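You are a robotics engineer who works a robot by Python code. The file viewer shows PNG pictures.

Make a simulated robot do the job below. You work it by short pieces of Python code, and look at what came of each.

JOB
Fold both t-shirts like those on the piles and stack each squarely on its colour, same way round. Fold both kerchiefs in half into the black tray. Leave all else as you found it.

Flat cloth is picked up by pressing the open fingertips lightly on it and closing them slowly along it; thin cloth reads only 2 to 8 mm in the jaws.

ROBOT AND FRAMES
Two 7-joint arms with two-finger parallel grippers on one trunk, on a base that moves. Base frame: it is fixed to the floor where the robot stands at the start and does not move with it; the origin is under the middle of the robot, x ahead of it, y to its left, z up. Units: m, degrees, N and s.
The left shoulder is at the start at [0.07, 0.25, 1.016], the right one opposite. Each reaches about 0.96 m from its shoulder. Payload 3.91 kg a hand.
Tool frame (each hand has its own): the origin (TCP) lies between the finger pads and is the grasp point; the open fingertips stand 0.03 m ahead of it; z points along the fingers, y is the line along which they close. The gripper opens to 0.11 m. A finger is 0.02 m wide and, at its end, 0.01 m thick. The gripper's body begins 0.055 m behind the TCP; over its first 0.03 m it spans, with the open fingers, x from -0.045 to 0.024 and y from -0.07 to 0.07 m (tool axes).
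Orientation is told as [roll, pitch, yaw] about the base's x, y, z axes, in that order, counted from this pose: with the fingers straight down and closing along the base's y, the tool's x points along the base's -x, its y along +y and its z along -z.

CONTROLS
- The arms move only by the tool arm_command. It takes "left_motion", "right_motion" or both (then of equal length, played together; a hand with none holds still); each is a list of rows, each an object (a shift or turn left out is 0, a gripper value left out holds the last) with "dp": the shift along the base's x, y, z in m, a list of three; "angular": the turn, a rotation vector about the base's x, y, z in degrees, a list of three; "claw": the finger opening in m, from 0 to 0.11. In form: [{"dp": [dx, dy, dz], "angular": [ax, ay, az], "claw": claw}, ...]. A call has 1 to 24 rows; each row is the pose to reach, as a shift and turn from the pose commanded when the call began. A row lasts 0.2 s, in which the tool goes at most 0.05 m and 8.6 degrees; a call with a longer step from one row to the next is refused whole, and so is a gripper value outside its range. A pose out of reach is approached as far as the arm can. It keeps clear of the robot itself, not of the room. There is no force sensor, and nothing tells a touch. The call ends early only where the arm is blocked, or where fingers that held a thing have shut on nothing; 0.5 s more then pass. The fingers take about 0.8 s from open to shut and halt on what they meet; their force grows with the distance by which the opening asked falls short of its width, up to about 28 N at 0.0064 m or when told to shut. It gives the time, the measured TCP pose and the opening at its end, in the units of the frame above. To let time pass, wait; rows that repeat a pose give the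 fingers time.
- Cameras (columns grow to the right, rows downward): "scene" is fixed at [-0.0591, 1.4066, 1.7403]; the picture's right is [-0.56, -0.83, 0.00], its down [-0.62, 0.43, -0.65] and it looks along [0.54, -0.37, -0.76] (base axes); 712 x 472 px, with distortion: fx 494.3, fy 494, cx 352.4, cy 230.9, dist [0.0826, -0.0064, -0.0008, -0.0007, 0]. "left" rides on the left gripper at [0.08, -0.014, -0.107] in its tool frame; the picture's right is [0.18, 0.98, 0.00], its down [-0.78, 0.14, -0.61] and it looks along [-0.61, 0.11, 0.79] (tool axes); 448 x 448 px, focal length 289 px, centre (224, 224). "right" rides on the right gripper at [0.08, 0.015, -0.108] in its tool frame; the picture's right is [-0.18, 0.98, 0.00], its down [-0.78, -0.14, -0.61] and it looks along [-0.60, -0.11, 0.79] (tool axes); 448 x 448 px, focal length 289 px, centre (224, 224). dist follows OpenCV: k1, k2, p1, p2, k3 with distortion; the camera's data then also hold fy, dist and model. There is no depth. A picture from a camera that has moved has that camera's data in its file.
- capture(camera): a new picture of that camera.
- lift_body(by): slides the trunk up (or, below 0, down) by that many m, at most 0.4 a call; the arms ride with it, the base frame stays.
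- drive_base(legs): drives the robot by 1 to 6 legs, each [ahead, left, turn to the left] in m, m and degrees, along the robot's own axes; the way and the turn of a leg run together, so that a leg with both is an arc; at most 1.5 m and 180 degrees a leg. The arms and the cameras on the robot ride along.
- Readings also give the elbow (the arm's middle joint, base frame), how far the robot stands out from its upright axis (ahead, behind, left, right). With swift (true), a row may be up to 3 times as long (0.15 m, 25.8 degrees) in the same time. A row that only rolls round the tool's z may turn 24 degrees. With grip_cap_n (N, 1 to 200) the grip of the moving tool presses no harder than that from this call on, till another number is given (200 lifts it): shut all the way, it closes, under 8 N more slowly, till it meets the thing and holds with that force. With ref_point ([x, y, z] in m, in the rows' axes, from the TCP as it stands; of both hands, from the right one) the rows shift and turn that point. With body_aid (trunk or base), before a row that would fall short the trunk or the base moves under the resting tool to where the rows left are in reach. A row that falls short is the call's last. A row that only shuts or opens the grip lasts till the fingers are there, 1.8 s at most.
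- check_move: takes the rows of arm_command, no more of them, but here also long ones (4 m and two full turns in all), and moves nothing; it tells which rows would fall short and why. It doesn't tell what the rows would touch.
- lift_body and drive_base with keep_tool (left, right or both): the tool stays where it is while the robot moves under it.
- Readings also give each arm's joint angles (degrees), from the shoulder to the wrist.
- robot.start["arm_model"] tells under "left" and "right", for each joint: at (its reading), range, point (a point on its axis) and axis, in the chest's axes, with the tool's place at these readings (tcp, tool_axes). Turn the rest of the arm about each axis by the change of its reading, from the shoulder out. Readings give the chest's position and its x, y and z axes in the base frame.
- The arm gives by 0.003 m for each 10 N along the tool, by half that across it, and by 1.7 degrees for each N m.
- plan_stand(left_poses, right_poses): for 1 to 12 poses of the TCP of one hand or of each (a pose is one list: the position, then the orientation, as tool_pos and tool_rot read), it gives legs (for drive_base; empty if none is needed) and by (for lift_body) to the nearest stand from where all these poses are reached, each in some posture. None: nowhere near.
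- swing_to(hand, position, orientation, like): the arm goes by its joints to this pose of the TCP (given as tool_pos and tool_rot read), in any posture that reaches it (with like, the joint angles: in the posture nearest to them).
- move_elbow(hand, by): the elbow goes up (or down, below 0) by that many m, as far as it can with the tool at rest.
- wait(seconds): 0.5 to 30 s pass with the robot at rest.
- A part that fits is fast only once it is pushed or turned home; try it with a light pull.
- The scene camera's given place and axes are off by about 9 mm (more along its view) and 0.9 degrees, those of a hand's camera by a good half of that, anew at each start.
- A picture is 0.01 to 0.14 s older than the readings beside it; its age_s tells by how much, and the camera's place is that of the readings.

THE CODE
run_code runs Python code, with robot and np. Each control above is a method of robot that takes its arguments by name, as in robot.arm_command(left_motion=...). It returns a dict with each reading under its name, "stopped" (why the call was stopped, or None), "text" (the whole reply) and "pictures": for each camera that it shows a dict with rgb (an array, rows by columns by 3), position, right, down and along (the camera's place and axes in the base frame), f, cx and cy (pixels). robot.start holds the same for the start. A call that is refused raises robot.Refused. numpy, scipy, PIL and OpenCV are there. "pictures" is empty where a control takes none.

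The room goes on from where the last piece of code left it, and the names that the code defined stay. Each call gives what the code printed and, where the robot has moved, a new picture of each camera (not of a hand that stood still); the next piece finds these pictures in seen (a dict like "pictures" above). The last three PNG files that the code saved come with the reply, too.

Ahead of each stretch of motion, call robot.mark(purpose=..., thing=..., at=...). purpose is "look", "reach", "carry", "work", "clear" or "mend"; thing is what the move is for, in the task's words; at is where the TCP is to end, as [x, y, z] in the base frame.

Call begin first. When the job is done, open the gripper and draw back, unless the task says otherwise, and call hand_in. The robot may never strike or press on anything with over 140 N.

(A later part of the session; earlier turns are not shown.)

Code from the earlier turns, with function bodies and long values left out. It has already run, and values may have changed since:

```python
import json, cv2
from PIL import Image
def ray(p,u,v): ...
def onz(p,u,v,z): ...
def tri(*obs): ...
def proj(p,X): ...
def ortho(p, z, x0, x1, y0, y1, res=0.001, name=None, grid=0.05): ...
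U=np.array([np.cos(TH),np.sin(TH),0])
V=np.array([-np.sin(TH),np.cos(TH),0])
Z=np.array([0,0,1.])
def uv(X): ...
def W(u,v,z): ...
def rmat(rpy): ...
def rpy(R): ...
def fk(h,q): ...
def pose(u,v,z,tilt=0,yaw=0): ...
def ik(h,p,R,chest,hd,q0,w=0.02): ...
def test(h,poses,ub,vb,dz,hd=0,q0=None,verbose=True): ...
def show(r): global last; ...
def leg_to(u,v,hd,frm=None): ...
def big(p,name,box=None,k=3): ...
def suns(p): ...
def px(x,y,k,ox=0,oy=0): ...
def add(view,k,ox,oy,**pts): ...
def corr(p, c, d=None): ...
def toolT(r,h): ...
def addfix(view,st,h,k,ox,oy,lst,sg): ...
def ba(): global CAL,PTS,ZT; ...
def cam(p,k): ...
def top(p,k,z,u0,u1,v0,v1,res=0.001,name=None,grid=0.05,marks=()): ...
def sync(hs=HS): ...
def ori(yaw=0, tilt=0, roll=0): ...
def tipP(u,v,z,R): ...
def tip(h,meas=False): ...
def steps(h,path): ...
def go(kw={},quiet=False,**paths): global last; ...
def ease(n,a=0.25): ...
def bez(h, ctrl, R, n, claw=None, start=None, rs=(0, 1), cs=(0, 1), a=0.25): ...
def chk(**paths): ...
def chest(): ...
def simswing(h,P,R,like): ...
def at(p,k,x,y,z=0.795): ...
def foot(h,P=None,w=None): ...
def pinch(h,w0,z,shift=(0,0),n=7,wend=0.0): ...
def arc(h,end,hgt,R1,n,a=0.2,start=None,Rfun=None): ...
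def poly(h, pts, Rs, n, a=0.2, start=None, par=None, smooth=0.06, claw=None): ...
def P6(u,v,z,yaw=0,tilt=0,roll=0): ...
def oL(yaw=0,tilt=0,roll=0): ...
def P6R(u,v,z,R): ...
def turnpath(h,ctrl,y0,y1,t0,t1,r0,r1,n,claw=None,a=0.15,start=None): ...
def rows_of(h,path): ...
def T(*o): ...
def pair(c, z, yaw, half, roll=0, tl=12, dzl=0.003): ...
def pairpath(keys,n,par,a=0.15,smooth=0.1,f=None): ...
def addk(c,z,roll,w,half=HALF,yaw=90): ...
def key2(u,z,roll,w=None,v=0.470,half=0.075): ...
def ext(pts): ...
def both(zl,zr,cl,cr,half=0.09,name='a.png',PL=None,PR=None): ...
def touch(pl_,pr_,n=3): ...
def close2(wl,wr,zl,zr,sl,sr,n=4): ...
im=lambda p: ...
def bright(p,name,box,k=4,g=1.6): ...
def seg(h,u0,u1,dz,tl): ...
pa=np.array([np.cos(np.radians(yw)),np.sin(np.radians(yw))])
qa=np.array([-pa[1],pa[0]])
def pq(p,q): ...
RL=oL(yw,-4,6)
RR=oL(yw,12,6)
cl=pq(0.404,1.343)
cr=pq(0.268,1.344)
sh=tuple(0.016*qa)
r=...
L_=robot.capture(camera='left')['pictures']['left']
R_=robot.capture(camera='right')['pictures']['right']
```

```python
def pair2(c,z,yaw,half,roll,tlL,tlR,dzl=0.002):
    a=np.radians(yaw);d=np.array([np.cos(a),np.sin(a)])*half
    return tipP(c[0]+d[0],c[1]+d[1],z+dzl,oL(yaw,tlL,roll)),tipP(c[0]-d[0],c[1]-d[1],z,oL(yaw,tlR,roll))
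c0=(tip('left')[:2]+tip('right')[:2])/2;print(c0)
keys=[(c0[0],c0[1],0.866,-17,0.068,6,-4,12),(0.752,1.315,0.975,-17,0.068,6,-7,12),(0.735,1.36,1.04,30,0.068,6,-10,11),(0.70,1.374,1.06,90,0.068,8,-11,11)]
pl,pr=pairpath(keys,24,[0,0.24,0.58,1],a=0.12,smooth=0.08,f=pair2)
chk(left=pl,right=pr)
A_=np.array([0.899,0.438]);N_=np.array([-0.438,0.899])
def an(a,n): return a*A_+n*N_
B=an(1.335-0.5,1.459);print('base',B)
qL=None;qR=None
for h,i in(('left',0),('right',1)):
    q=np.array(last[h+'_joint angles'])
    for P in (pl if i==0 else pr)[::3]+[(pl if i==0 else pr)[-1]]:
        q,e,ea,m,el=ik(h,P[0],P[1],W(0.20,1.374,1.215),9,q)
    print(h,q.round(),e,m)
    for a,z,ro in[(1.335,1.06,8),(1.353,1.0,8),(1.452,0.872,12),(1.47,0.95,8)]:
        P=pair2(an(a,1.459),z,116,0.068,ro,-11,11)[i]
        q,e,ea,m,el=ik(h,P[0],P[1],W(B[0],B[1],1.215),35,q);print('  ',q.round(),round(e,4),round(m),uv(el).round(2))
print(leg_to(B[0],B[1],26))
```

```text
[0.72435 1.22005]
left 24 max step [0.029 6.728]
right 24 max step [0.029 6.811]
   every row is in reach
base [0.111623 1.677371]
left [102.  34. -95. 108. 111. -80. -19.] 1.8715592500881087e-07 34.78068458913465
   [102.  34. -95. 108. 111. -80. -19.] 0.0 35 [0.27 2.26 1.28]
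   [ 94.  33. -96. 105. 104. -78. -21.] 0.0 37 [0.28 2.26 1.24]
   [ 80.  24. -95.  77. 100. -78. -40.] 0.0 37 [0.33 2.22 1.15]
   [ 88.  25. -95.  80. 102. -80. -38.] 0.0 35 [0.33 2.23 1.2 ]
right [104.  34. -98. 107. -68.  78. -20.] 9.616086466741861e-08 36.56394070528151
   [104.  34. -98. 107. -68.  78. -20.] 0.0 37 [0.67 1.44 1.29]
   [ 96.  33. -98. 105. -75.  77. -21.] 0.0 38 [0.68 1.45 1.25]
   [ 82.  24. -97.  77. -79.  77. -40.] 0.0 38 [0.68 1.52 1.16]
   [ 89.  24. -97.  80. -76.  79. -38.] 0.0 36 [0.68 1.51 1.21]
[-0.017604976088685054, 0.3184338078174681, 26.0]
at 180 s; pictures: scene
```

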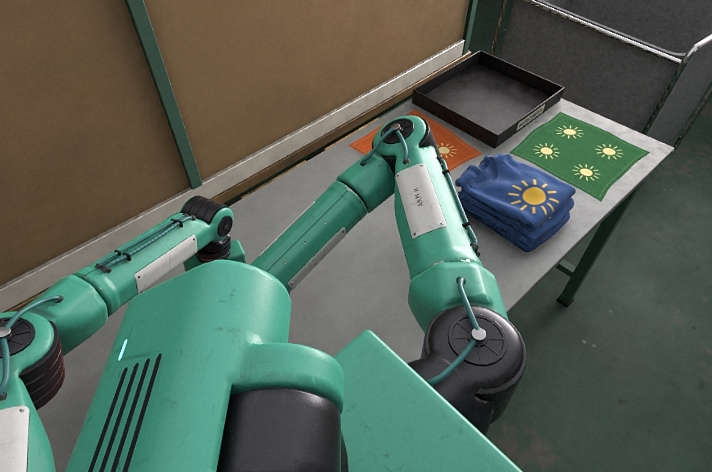

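```python
pics={k:v for k,v in list(globals().items()) if isinstance(v,dict) and 'rgb' in v and 'position' in v}
for k,v in pics.items(): print(k,v['rgb'].shape,uv(np.array(v['position'])).round(2),uv(np.array(v['along'])).round(2))
sel=[k for k,v in pics.items() if v['rgb'].shape[0]==448 and uv(np.array(v['position']))[1]>1.55]
print(sel)
ims=[pics[k]['rgb'] for k in sel[:6]]
while len(ims)<6: ims.append(np.zeros((448,448,3),np.uint8))
Image.fromarray(np.vstack([np.hstack(ims[:3]),np.hstack(ims[3:])])).save('a.png')
```

```text
p (448, 448, 3) [0.7  1.2  1.01] [-0.35  0.31 -0.88]
S0 (472, 712, 3) [0.16 1.4  1.74] [ 0.48 -0.45 -0.76]
L0 (448, 448, 3) [0.41 0.47 1.12] [ 0.61  0.01 -0.79]
R0 (448, 448, 3) [ 0.5  -0.06  1.09] [ 0.58 -0.21 -0.79]
L (448, 448, 3) [0.59 1.   0.98] [ 0.94  0.11 -0.33]
Rr (448, 448, 3) [0.65 0.71 0.92] [ 0.94 -0.11 -0.33]
sc (472, 712, 3) [0.16 1.4  1.74] [ 0.48 -0.45 -0.76]
L6 (448, 448, 3) [0.88 1.14 1.05] [-0.75 -0.22 -0.62]
R6 (448, 448, 3) [0.68 1.1  1.09] [-0.43 -0.01 -0.9 ]
L8 (448, 448, 3) [0.89 0.68 1.01] [-0.76  0.01 -0.65]
R8 (448, 448, 3) [0.69 0.66 1.04] [-0.43  0.22 -0.87]
S8 (472, 712, 3) [0.16 1.4  1.74] [ 0.48 -0.45 -0.76]
L9 (448, 448, 3) [0.9  0.65 0.94] [-0.75  0.23 -0.62]
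R9 (448, 448, 3) [0.69 0.62 0.96] [-0.45  0.43 -0.78]
LA (448, 448, 3) [0.6  0.66 1.11] [ 0.11 -0.76 -0.64]
RA (448, 448, 3) [0.63 0.45 1.14] [-0.12 -0.43 -0.89]
SA (472, 712, 3) [0.16 1.4  1.74] [ 0.48 -0.45 -0.76]
LB (448, 448, 3) [0.45 0.65 1.01] [ 0.27 -0.75 -0.61]
RB (448, 448, 3) [0.47 0.45 1.04] [ 0.06 -0.43 -0.9 ]
Sc (472, 712, 3) [0.17 1.4  1.74] [ 0.49 -0.45 -0.75]
LC (448, 448, 3) [0.56 0.71 1.18] [ 0.11 -0.76 -0.65]
RC (448, 448, 3) [0.58 0.49 1.2 ] [-0.11 -0.61 -0.79]
SC (472, 712, 3) [0.16 1.4  1.74] [ 0.48 -0.45 -0.76]
LD (448, 448, 3) [0.61 0.66 1.02] [ 0.11 -0.76 -0.65]
RD (448, 448, 3) [0.64 0.45 1.05] [-0.11 -0.43 -0.9 ]
RE (448, 448, 3) [0.59 0.58 1.19] [-0.11 -0.61 -0.79]
SE (472, 712, 3) [0.16 1.4  1.74] [ 0.48 -0.45 -0.76]
L12 (448, 448, 3) [0.94 1.62 0.97] [ 0.09 -0.6  -0.79]
R12 (448, 448, 3) [0.89 1.3  0.97] [-0.14 -0.6  -0.79]
L13 (448, 448, 3) [0.93 1.62 0.94] [ 0.09 -0.61 -0.79]
R13 (448, 448, 3) [0.88 1.31 0.93] [-0.13 -0.61 -0.78]
Rp (448, 448, 3) [0.88 1.3  0.94] [-0.11 -0.6  -0.79]
L14 (448, 448, 3) [0.6  1.62 0.92] [ 0.59 -0.61 -0.53]
R14 (448, 448, 3) [0.72 1.31 0.93] [ 0.43 -0.61 -0.67]
L15 (448, 448, 3) [0.55 1.62 0.98] [ 0.36 -0.61 -0.71]
R15 (448, 448, 3) [0.67 1.31 0.98] [ 0.16 -0.6  -0.78]
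L16 (448, 448, 3) [0.47 1.62 0.96] [ 0.11 -0.61 -0.79]
R16 (448, 448, 3) [0.59 1.31 0.96] [-0.1  -0.6  -0.79]
L17 (448, 448, 3) [0.81 1.63 0.95] [-0.42 -0.61 -0.67]
R17 (448, 448, 3) [0.75 1.3  0.91] [-0.59 -0.6  -0.54]
L18 (448, 448, 3) [0.83 1.64 1.12] [-0.27 -0.55 -0.79]
R18 (448, 448, 3) [0.75 1.36 1.12] [-0.45 -0.43 -0.78]
L19 (448, 448, 3) [0.88 1.64 0.97] [-0.7  -0.16 -0.7 ]
R19 (448, 448, 3) [0.69 1.61 0.99] [-0.44  0.06 -0.89]
S (472, 712, 3) [0.16 1.4  1.74] [ 0.48 -0.45 -0.76]
L_ (448, 448, 3) [0.87 1.17 1.  ] [-0.64  0.17 -0.75]
R_ (448, 448, 3) [0.7  1.2  1.01] [-0.35  0.31 -0.88]
['L12', 'L13', 'L14', 'L15', 'L16', 'L17', 'L18', 'L19', 'R19']
at 180 s; pictures: a.png
```

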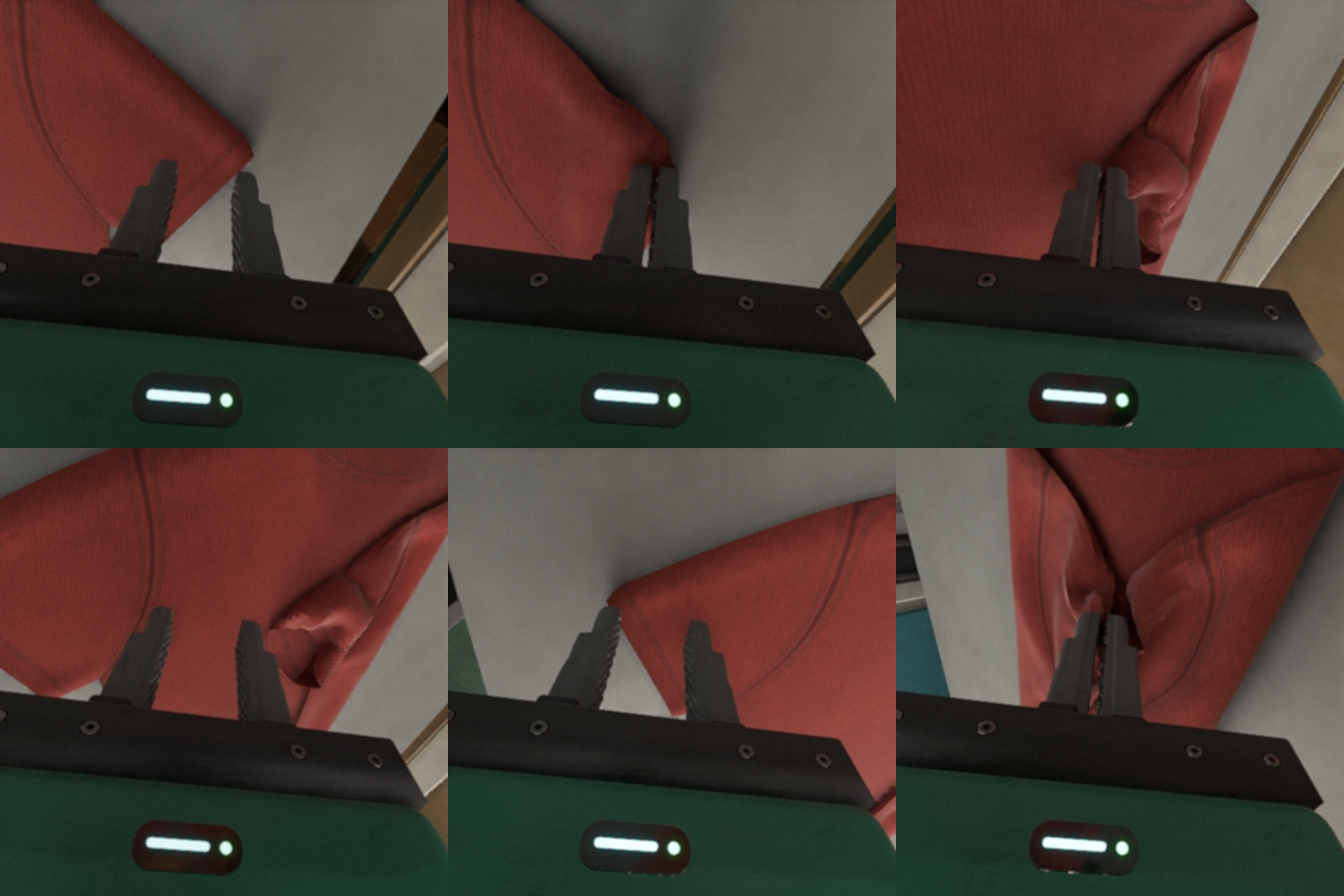

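```python
found={}
def walk(o,name,d=0):
    if isinstance(o,dict):
        if 'rgb' in o and 'position' in o: found.setdefault(id(o['rgb']),(name,o));return
        if d<3:
            for k,v in o.items(): walk(v,name+'.'+str(k),d+1)
    elif isinstance(o,(list,tuple)) and d<3 and len(o)<50:
        for i,v in enumerate(o): walk(v,name+'[%d]'%i,d+1)
for k,v in list(globals().items()):
    if not k.startswith('_') and k not in('found','pics'): walk(v,k)
X=np.array([W(0.635,1.927,0.845),W(0.3,2.3,0.8),W(0.6,2.3,0.9)])
good=[]
for nm,o in found.values():
    q,d=proj(o,X);ok=(d>0)&(q[:,0]>0)&(q[:,0]<o['rgb'].shape[1])&(q[:,1]>0)&(q[:,1]<o['rgb'].shape[0])
    if ok.any(): print(nm,uv(np.array(o['position'])).round(2),q.round());good.append(o)
ims=[g['rgb'][:448,:448] for g in good[:6]]
while len(ims)<6: ims.append(np.zeros((448,448,3),np.uint8))
Image.fromarray(np.vstack([np.hstack(ims[:3]),np.hstack(ims[3:])])).save('a.png')
import os;print([f for f in os.listdir('.')][:80])
```

```text
VIEWS.L11 [0.61 1.95 1.31] [[ 214.  157.]
 [  -7. -196.]
 [ 240. -214.]]
['now.json', '.link', 'o_scene.png', '.new', 'floor.png', 'a.png', 'base.png', '.mark', 'o_left.png', 'c.png', 'L1.png', 's.png', '.shown', 'd.png', 'l0.png', 'scene0.png', 's0c.png', 'e.png', 'printed.txt', 'pics', 'r0.png', 'R1.png', 'S1.png', 'o_right.png', 'f.png', 'b.png']
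at 180 s; pictures: a.png
```

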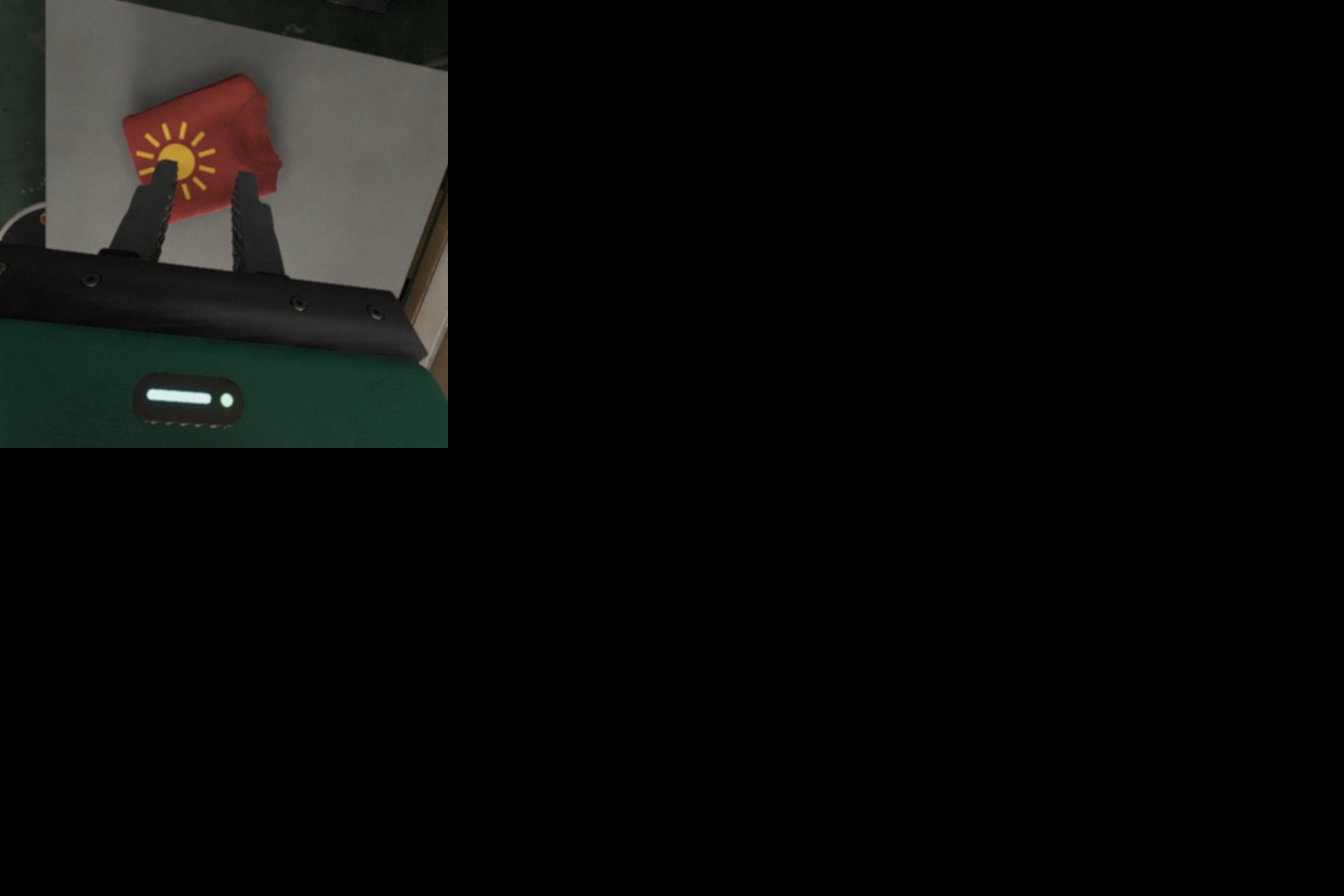

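```python
hv=an(1.335,1.459)
robot.mark(purpose='carry',thing='red t-shirt (to the red pile)',at=list(W(hv[0],hv[1],1.09)))
r=go(left=pl,right=pr)
if not r['stopped'] and min(r['left_gripper_width'],r['right_gripper_width'])>0.004:
    r=robot.drive_base(legs=[leg_to(B[0],B[1],26)]);show(r);sync()
    print(tip('left'),tip('right'))
L_=robot.capture(camera='left')['pictures']['left'];R_=robot.capture(camera='right')['pictures']['right']
a=top(L_,'L',0.845,0.44,0.80,1.74,2.10,0.0006,grid=0.02);b=top(R_,'R',0.845,0.44,0.80,1.74,2.10,0.0006,grid=0.02)
Image.fromarray(np.hstack([a[:600],b[:600]])).save('c.png')
```

```text
t 186.0 left tip [0.6995 1.4416 1.0621] off [-0.5 -0.4  0.1] rot [-7.9, -11.0, -81.0] w 0.0078 [112.0, 32.7, -107.1, 109.1, 117.2, -72.0, -21.2]
t 186.0 right tip [0.6998 1.3054 1.0599] off [-0.2 -0.6 -0.1] rot [-7.9, 11.2, -80.8] w 0.0085 [97.9, 34.9, -90.2, 109.3, -72.0, 83.3, -16.9]
t 188.8 stopped None
  left [0.528  1.9719 1.0914] [-7.9, -11.0, -54.5] w 0.0078 [112.0, 32.6, -107.0, 109.2, 117.2, -71.9, -21.1]
  right [0.5944 1.8411 1.0891] [-8.0, 11.2, -54.5] w 0.0085 [97.9, 34.9, -90.3, 109.2, -71.9, 83.3, -16.8]
  base [0.112  1.6844] 35.2 chest z 1.2143
[0.5268 1.965  1.0622] [0.5881 1.8444 1.06  ]
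at 189 s; pictures: scene, right, left, c.png
```

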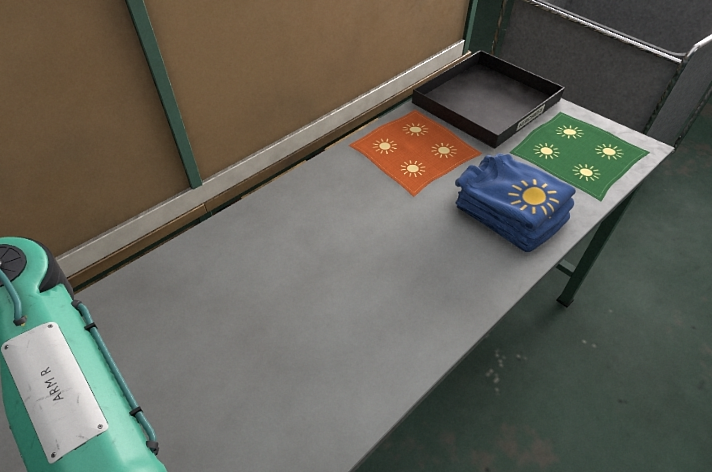

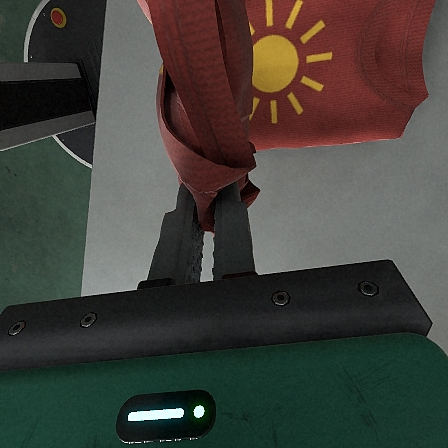

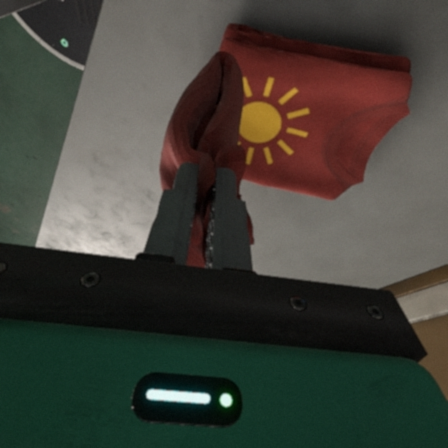

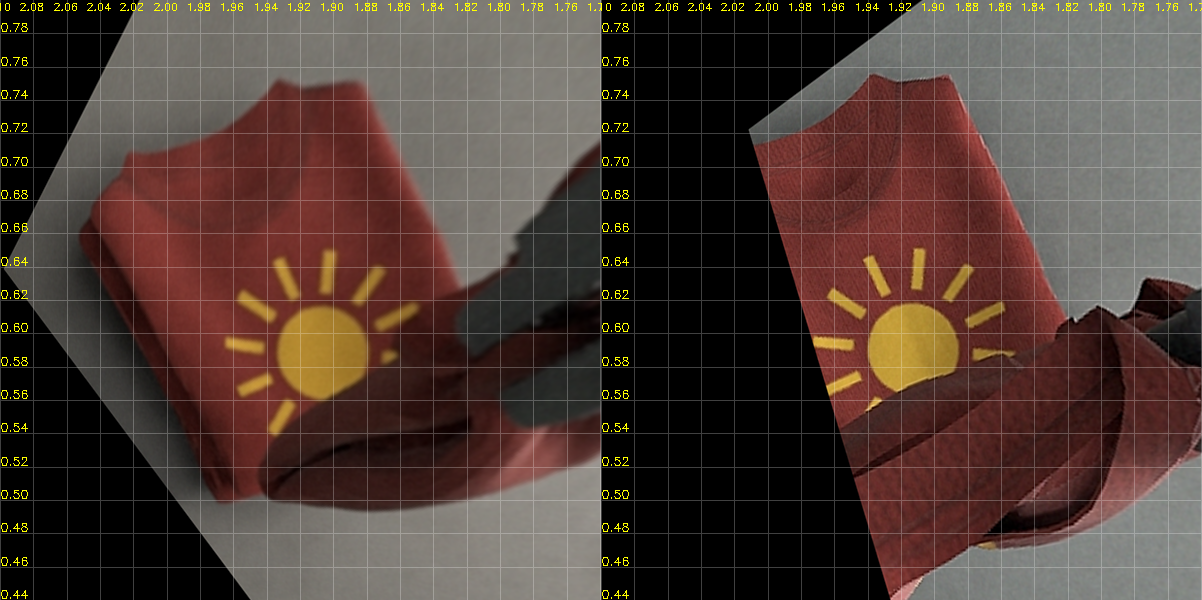

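```python
def toan(X): return np.array([X[:2]@A_,X[:2]@N_,X[2]]).round(4)
big(L_,'a.png',(140,0,448,220),4);big(R_,'b.png',(140,0,448,220),4)
for nm,l,r_ in[('sun',(260,122),(274,62)),('neckR',(363,181),(428,93)),('shR',(336,199),(400,137))]:
    X,res=T((L_,'L',*l),(R_,'R',*r_));print(nm,toan(X),res)
for nm,l in[('crease L corner',(224,37)),('crease L top',(229,26)),('shL',(410,72)),('shL low',(410,59)),('neckL',(409,111))]:
    print(nm,toan(at(L_,'L',*l,0.845)),toan(at(L_,'L',*l,0.81)))
print('hands',toan(tip('left')),toan(tip('right')))
for z in(0.88,0.90,0.92): print(z,toan(at(L_,'L',222,52,z)),toan(at(L_,'L',233,55,z)))
for z in(0.93,0.96,0.99,1.02): print(z,'L back',toan(at(L_,'L',163,150,z)),'R back',toan(at(R_,'R',159,80,z)))
```

```text
sun [1.3691 1.4625 0.8515] [0.0029, 0.0029]
neckR [1.5227 1.4138 0.8516] [0.0022, 0.0022]
shR [1.5044 1.371  0.8481] [0.0012, 0.0012]
crease L corner [1.3079 1.5399 0.845 ] [1.3036 1.5295 0.81  ]
crease L top [1.3113 1.5502 0.845 ] [1.3075 1.5411 0.81  ]
shL [1.4989 1.5477 0.845 ] [1.5147 1.5382 0.81  ]
shL low [1.4919 1.5584 0.845 ] [1.5068 1.55   0.81  ]
neckL [1.5218 1.5113 0.845 ] [1.54  1.498 0.81 ]
hands [1.3343 1.5358 1.0622] [1.3365 1.4005 1.06  ]
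0.88 [1.3121 1.5376 0.88  ] [1.3228 1.5372 0.88  ]
0.9 [1.3145 1.5443 0.9   ] [1.3246 1.544  0.9   ]
0.92 [1.3169 1.551  0.92  ] [1.3262 1.5507 0.92  ]
0.93 L back [1.2701 1.4485 0.93  ] R back [1.271  1.4607 0.93  ]
0.96 L back [1.2795 1.4713 0.96  ] R back [1.2824 1.4601 0.96  ]
0.99 L back [1.2888 1.4941 0.99  ] R back [1.2938 1.4593 0.99  ]
1.02 L back [1.2981 1.5168 1.02  ] R back [1.3051 1.4587 1.02  ]
at 189 s; pictures: a.png, b.png
```

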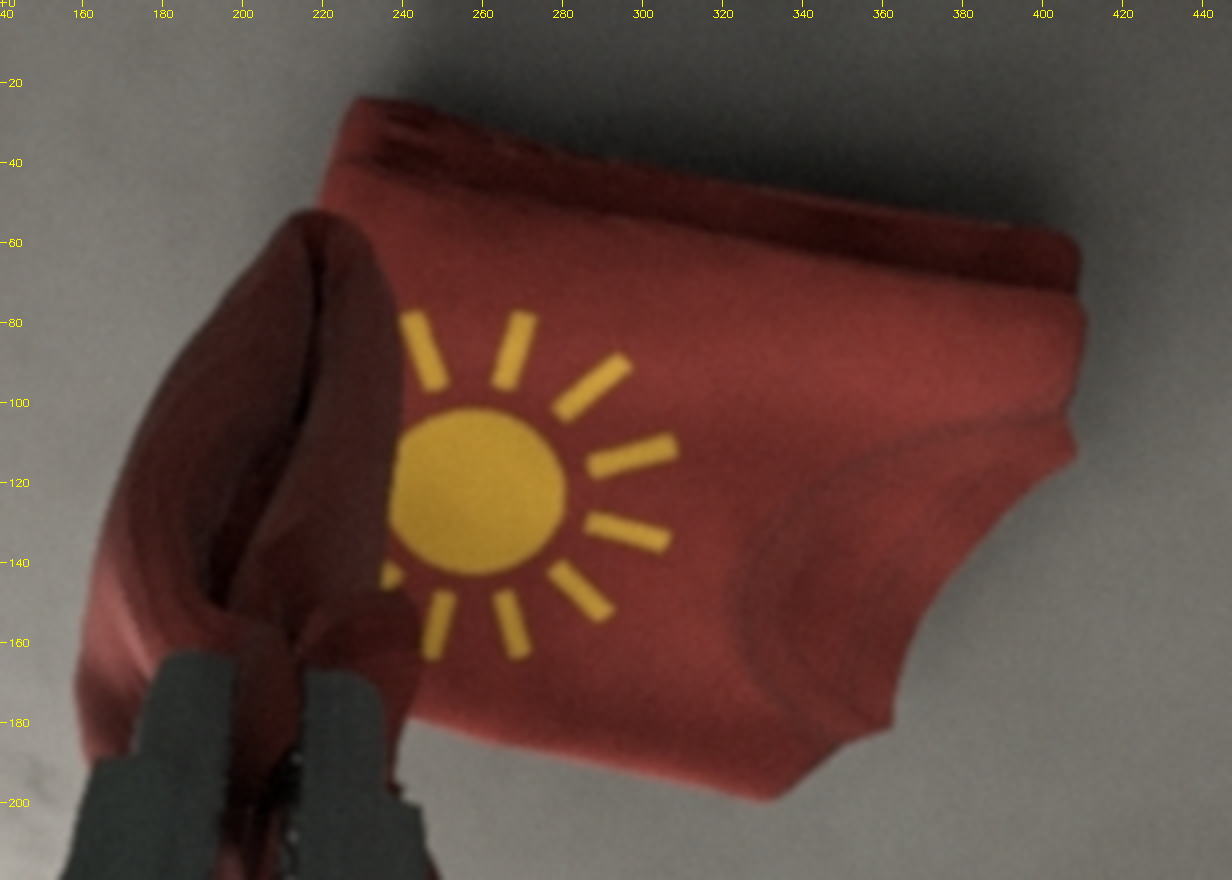

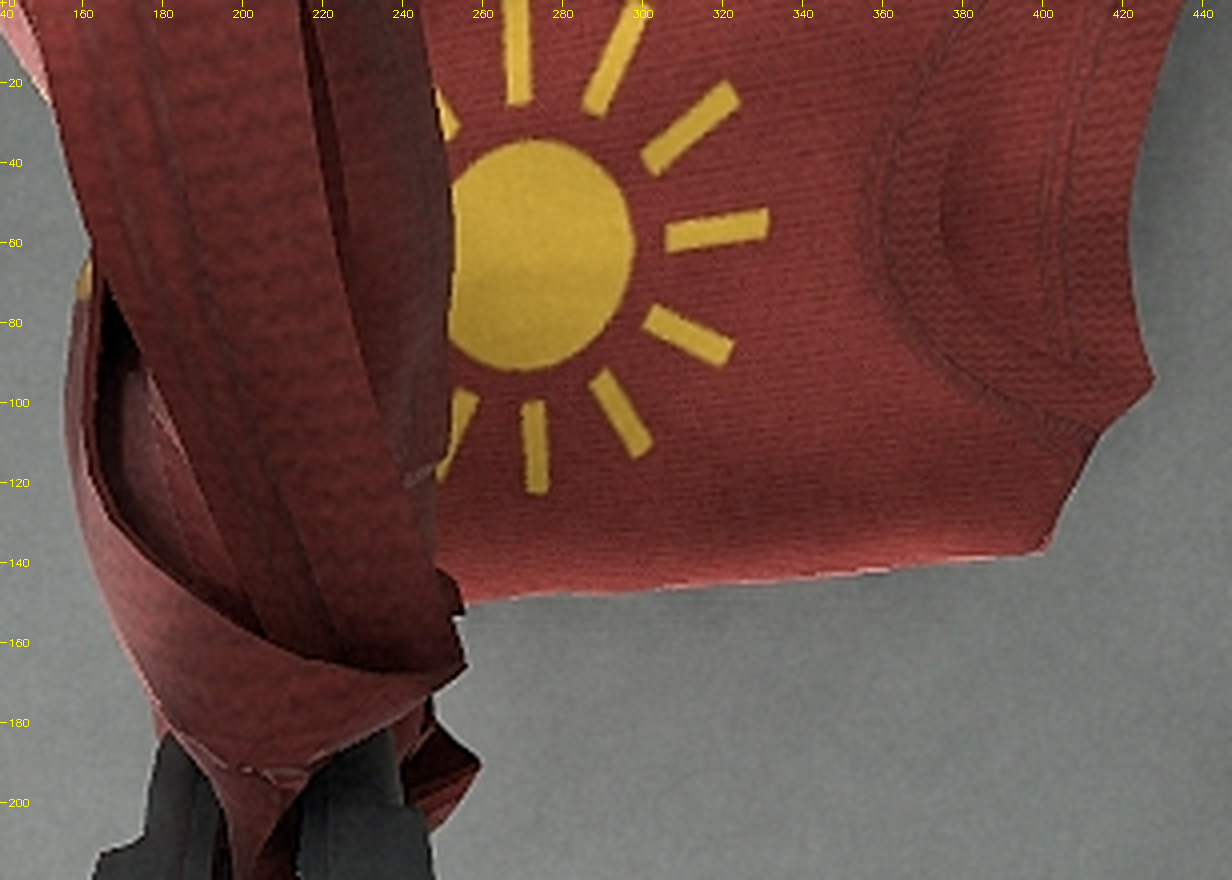

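```python
c0=(tip('left')[:2]+tip('right')[:2])/2
def K(a,z,ro,n=1.467): return tuple(an(a,n))+(z,116.2,0.068,ro,-11,11)
keys=[(c0[0],c0[1],1.06,116.5,0.0676,8,-11,11),K(1.347,1.008,8),K(1.447,0.884,12)]
pl,pr=pairpath(keys,12,[0,0.27,1],a=0.2,smooth=0.06,f=pair2)
if chk(left=pl,right=pr):
    robot.mark(purpose='carry',thing='red t-shirt (onto the red pile)',at=list(W(*an(1.457,1.467),0.9)))
    r=go(left=pl,right=pr)
L_=robot.capture(camera='left')['pictures']['left'];R_=robot.capture(camera='right')['pictures']['right']
def topan(p,k,z,a0=1.26,a1=1.56,n0=1.31,n1=1.61,res=0.0005):
    p=cam(p,k);aa=np.arange(a1,a0,-res)[:600];nn=np.arange(n1,n0,-res)[:600];AA,NN=np.meshgrid(aa,nn,indexing='ij')
    C=AA.reshape(-1,1)*A_+NN.reshape(-1,1)*N_
    q,d=proj(p,C[:,:1]*U+C[:,1:]*V+z*Z);q[d<=0]=-100;m=q.reshape(AA.shape+(2,)).astype(np.float32)
    im=cv2.remap(np.ascontiguousarray(p['rgb']),m[...,0],m[...,1],cv2.INTER_CUBIC)
    f=lambda a,n:(int((n1-n)/res),int((a1-a)/res))
    cv2.polylines(im,[np.array([f(1.307,1.545),f(1.307,1.371),f(1.504,1.371),f(1.522,1.414),f(1.522,1.511),f(1.50,1.547)])],True,(0,255,255),1)
    for a in np.arange(np.ceil(a0/.02)*.02,a1,.02): cv2.putText(im,'%.2f'%a,(0,f(a,n1)[1]+4),0,0.4,(255,255,0),1)
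    for n in np.arange(np.ceil(n0/.02)*.02,n1,.02): cv2.putText(im,'%.2f'%n,(f(a1,n)[0]-14,10),0,0.35,(255,255,0),1)
    return im
Image.fromarray(np.hstack([topan(L_,'L',0.862),topan(R_,'R',0.862)])).save('c.png')
```

```text
left 12 max step [0.023 0.571]
right 12 max step [0.023 0.571]
   every row is in reach
t 192.1 left tip [0.6287 2.0135 0.8863] off [ 0.4 -0.1  0.3] rot [-11.8, -10.9, -54.9] w 0.0078 [92.6, 22.8, -111.4, 81.6, 112.5, -68.4, -40.2]
t 192.1 right tip [0.6887 1.8909 0.8839] off [ 0.4 -0.7 -0.1] rot [-11.8, 10.8, -54.8] w 0.0085 [82.6, 26.0, -96.0, 82.2, -79.5, 77.7, -36.9]
at 192 s; pictures: scene, right, left, c.png
```

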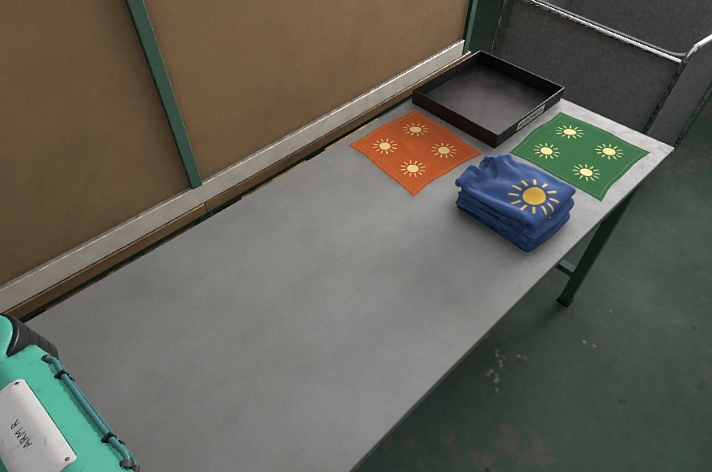

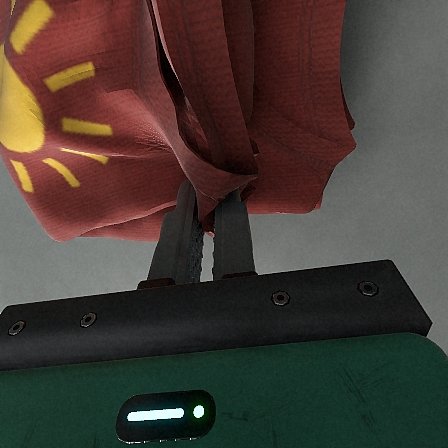

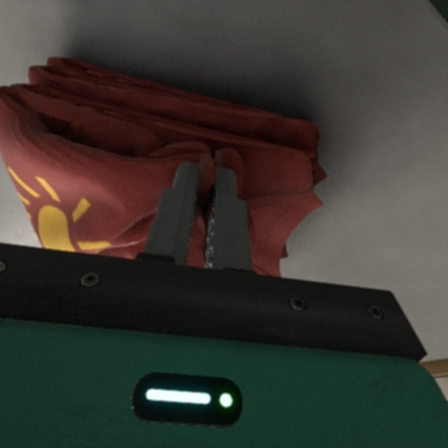

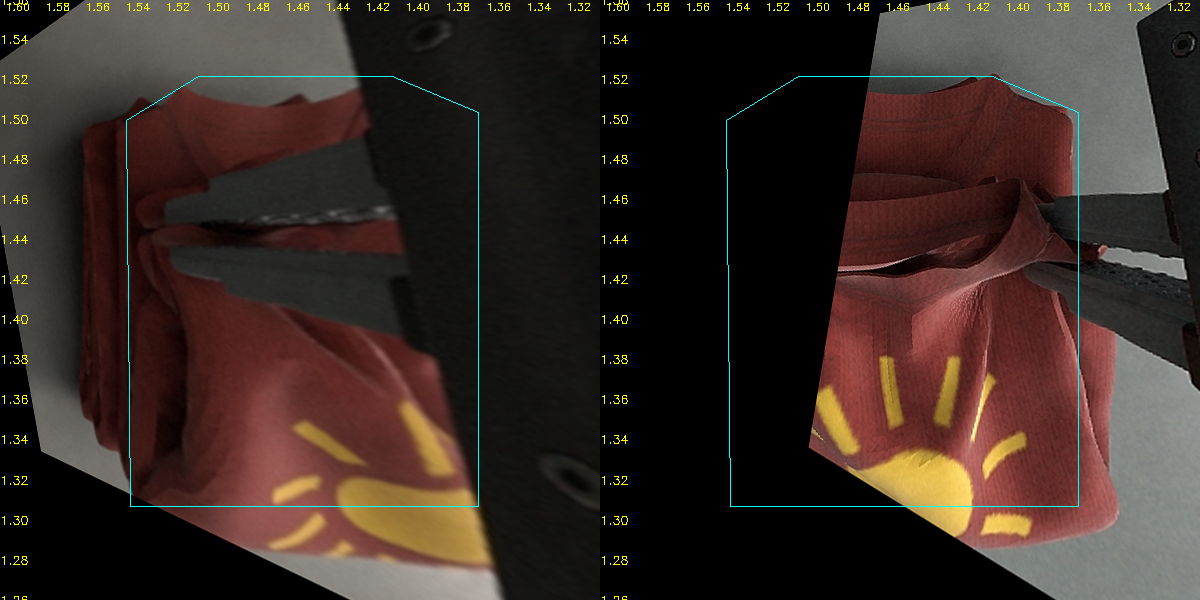

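```python
big(L_,'a.png',(0,40,340,290),4);big(R_,'b.png',(0,0,380,260),4)
Ls=[(86,200),(38,178),(108,245),(9,168)];Rs=[(92,67),(111,131),(47,2),(108,161),(77,184)]
for l in Ls:
    for r_ in Rs:
        X,res=T((L_,'L',*l),(R_,'R',*r_))
        if max(res)<0.005: print(l,r_,toan(X),res)
print(toan(uv(cam(L_,'L')['position'])),toan(uv(cam(R_,'R')['position'])))
```

```text
(86, 200) (77, 184) [1.2878 1.3787 0.7982] [0.0035, 0.0035]
(108, 245) (47, 2) [1.3996 1.4873 0.9101] [0.0032, 0.0032]
[1.4707 1.6378 1.003 ] [1.4954 1.4542 1.0267]
at 192 s; pictures: a.png, b.png
```

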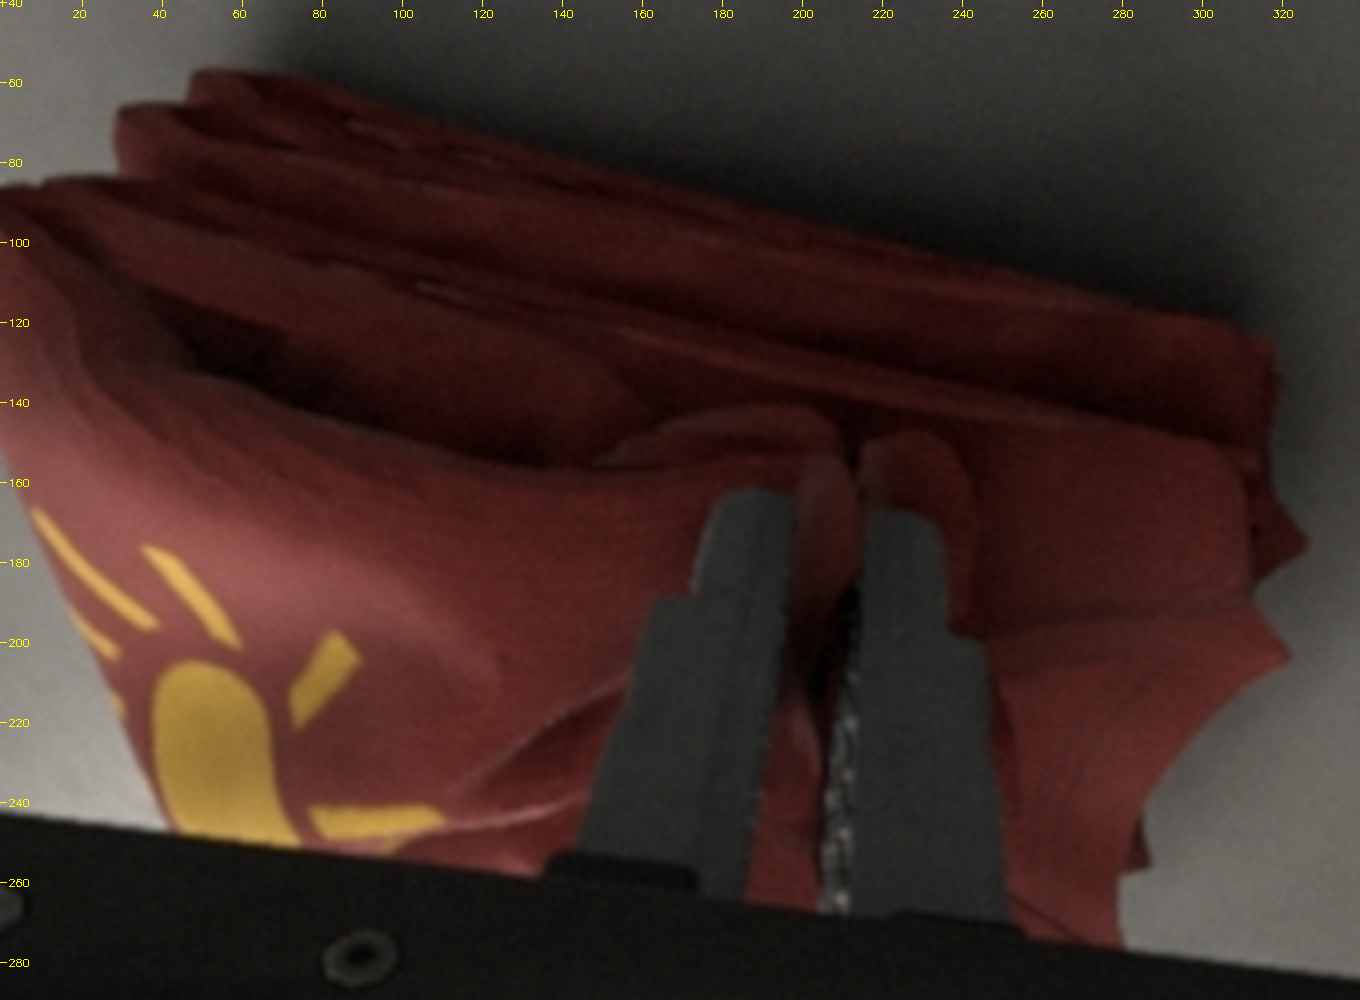

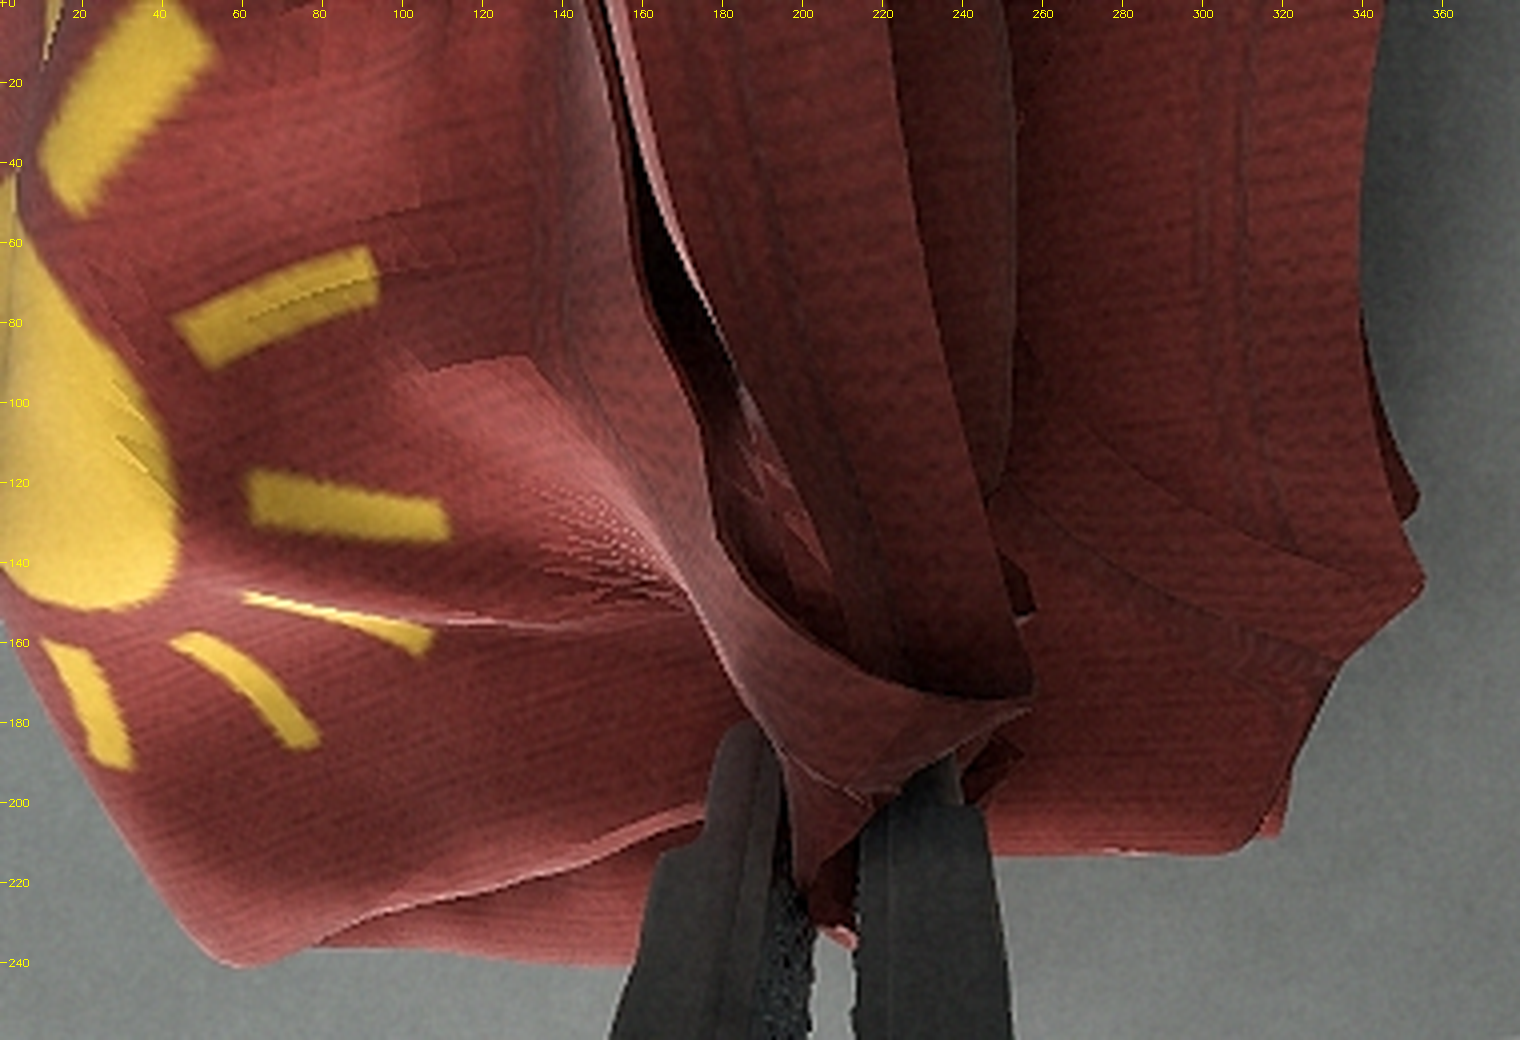

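```python
keys=[K(1.447,0.884,12),K(1.461,0.877,24,1.471)]
p1=pairpath(keys,3,[0,1],a=0.3,smooth=0.0,f=pair2)
keys=[K(1.461,0.877,24,1.471),K(1.480,0.886,24,1.471)]
p2=pairpath(keys,4,[0,1],a=0.2,smooth=0.0,f=pair2)
keys=[K(1.480,0.886,24,1.471),K(1.512,0.918,22,1.471),K(1.50,1.0,6,1.471)]
p3=pairpath(keys,7,[0,0.4,1],a=0.2,smooth=0.12,f=pair2)
ws=[0.018,0.028,0.037,0.044]
pl=p1[0]+[P+(w,) for P,w in zip(p2[0],ws)]+p3[0];pr=p1[1]+[P+(w,) for P,w in zip(p2[1],ws)]+p3[1]
if chk(left=pl,right=pr):
    r=go(left=pl[:3],right=pr[:3])
    robot.mark(purpose='clear',thing='red t-shirt',at=list(W(*an(1.50,1.471),1.03)))
    r=go(left=pl[3:],right=pr[3:])
L_=robot.capture(camera='left')['pictures']['left'];R_=robot.capture(camera='right')['pictures']['right']
Image.fromarray(np.hstack([topan(L_,'L',0.875),topan(R_,'R',0.875)])).save('c.png')
```

```text
left 14 max step [0.026 5.714]
right 14 max step [0.026 5.714]
   every row is in reach
t 193.2 left tip [0.6385 2.0225 0.8796] off [-0.6 -0.9  0.6] rot [-23.8, -11.0, -54.6] w 0.0078 [88.7, 17.5, -109.9, 66.2, 122.0, -80.7, -50.9]
t 193.2 right tip [0.6986 1.9013 0.8775] off [-0.6  0.   0.5] rot [-24.2, 10.7, -54.9] w 0.0085 [80.4, 18.9, -94.8, 65.7, -70.6, 88.5, -47.0]
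t 196.6 left tip [0.6738 2.04   1.0019] off [-0.4 -0.4 -0.1] rot [-6.1, -11.1, -54.9] w 0.0439 [102.0, 22.2, -108.7, 77.3, 116.0, -74.2, -41.9]
t 196.6 right tip [0.7345 1.9179 0.9998] off [ 0.3 -0.5 -0.2] rot [-6.2, 10.8, -55.0] w 0.0445 [92.5, 24.0, -93.4, 77.4, -76.0, 83.1, -37.8]
at 197 s; pictures: scene, right, left, c.png
```

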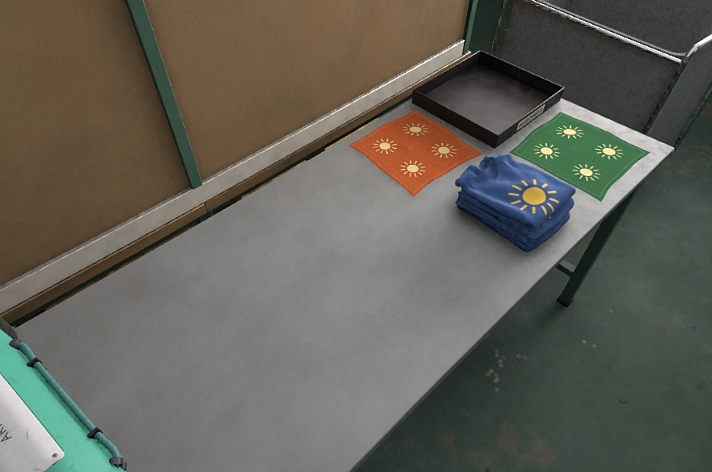

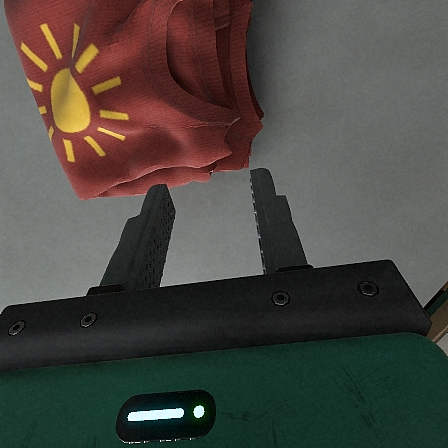

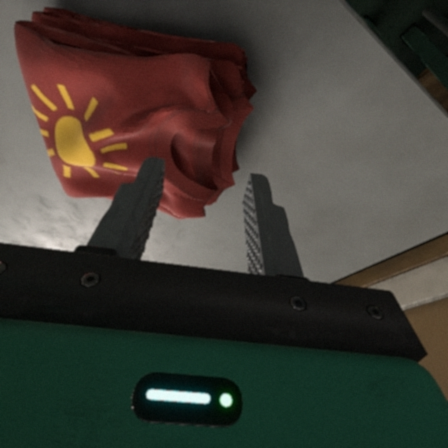

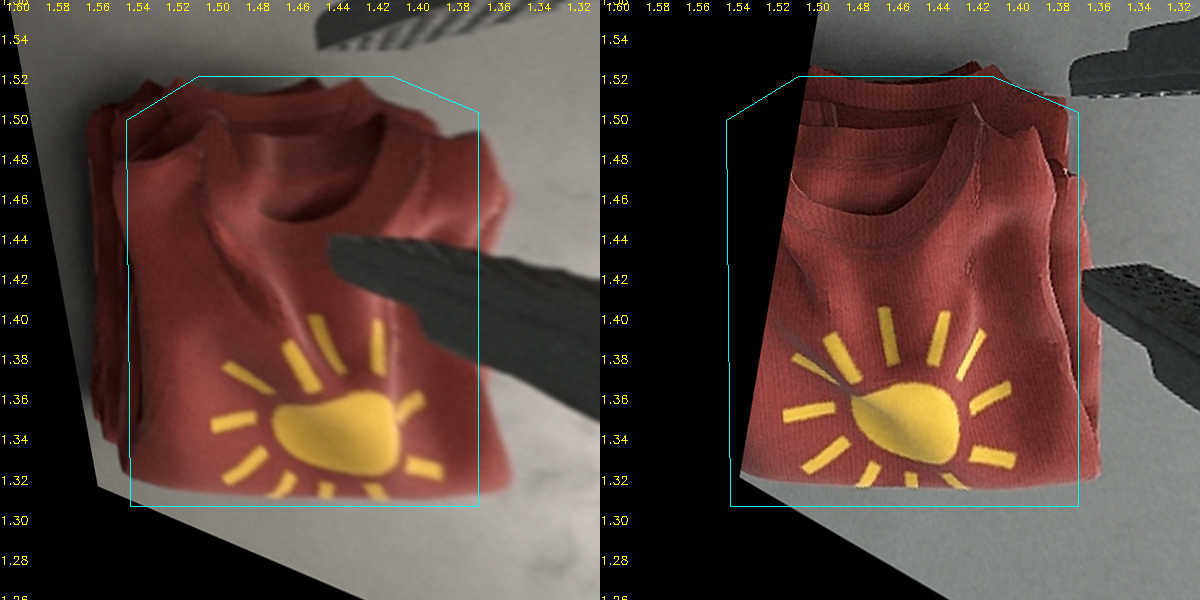

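```python
big(L_,'a.png',(0,0,280,230),5);big(R_,'b.png',(0,0,280,210),5)
for nm,l,r_ in[('ray1',(127,146),(119,81)),('ray2',(110,132),(96,51)),('neckR',(236,181),(240,117)),('corner',(68,195),(81,196))]:
    X,res=T((L_,'L',*l),(R_,'R',*r_));print(nm,toan(X),res)
LR1,RR1=L_,R_
```

```text
ray1 [1.4125 1.4667 0.8928] [0.0014, 0.0014]
ray2 [1.4058 1.4887 0.9062] [0.0027, 0.0027]
neckR [1.5155 1.424  0.8629] [0.008, 0.008]
corner [1.326  1.3657 0.8809] [0.0031, 0.0031]
at 197 s; pictures: a.png, b.png
```

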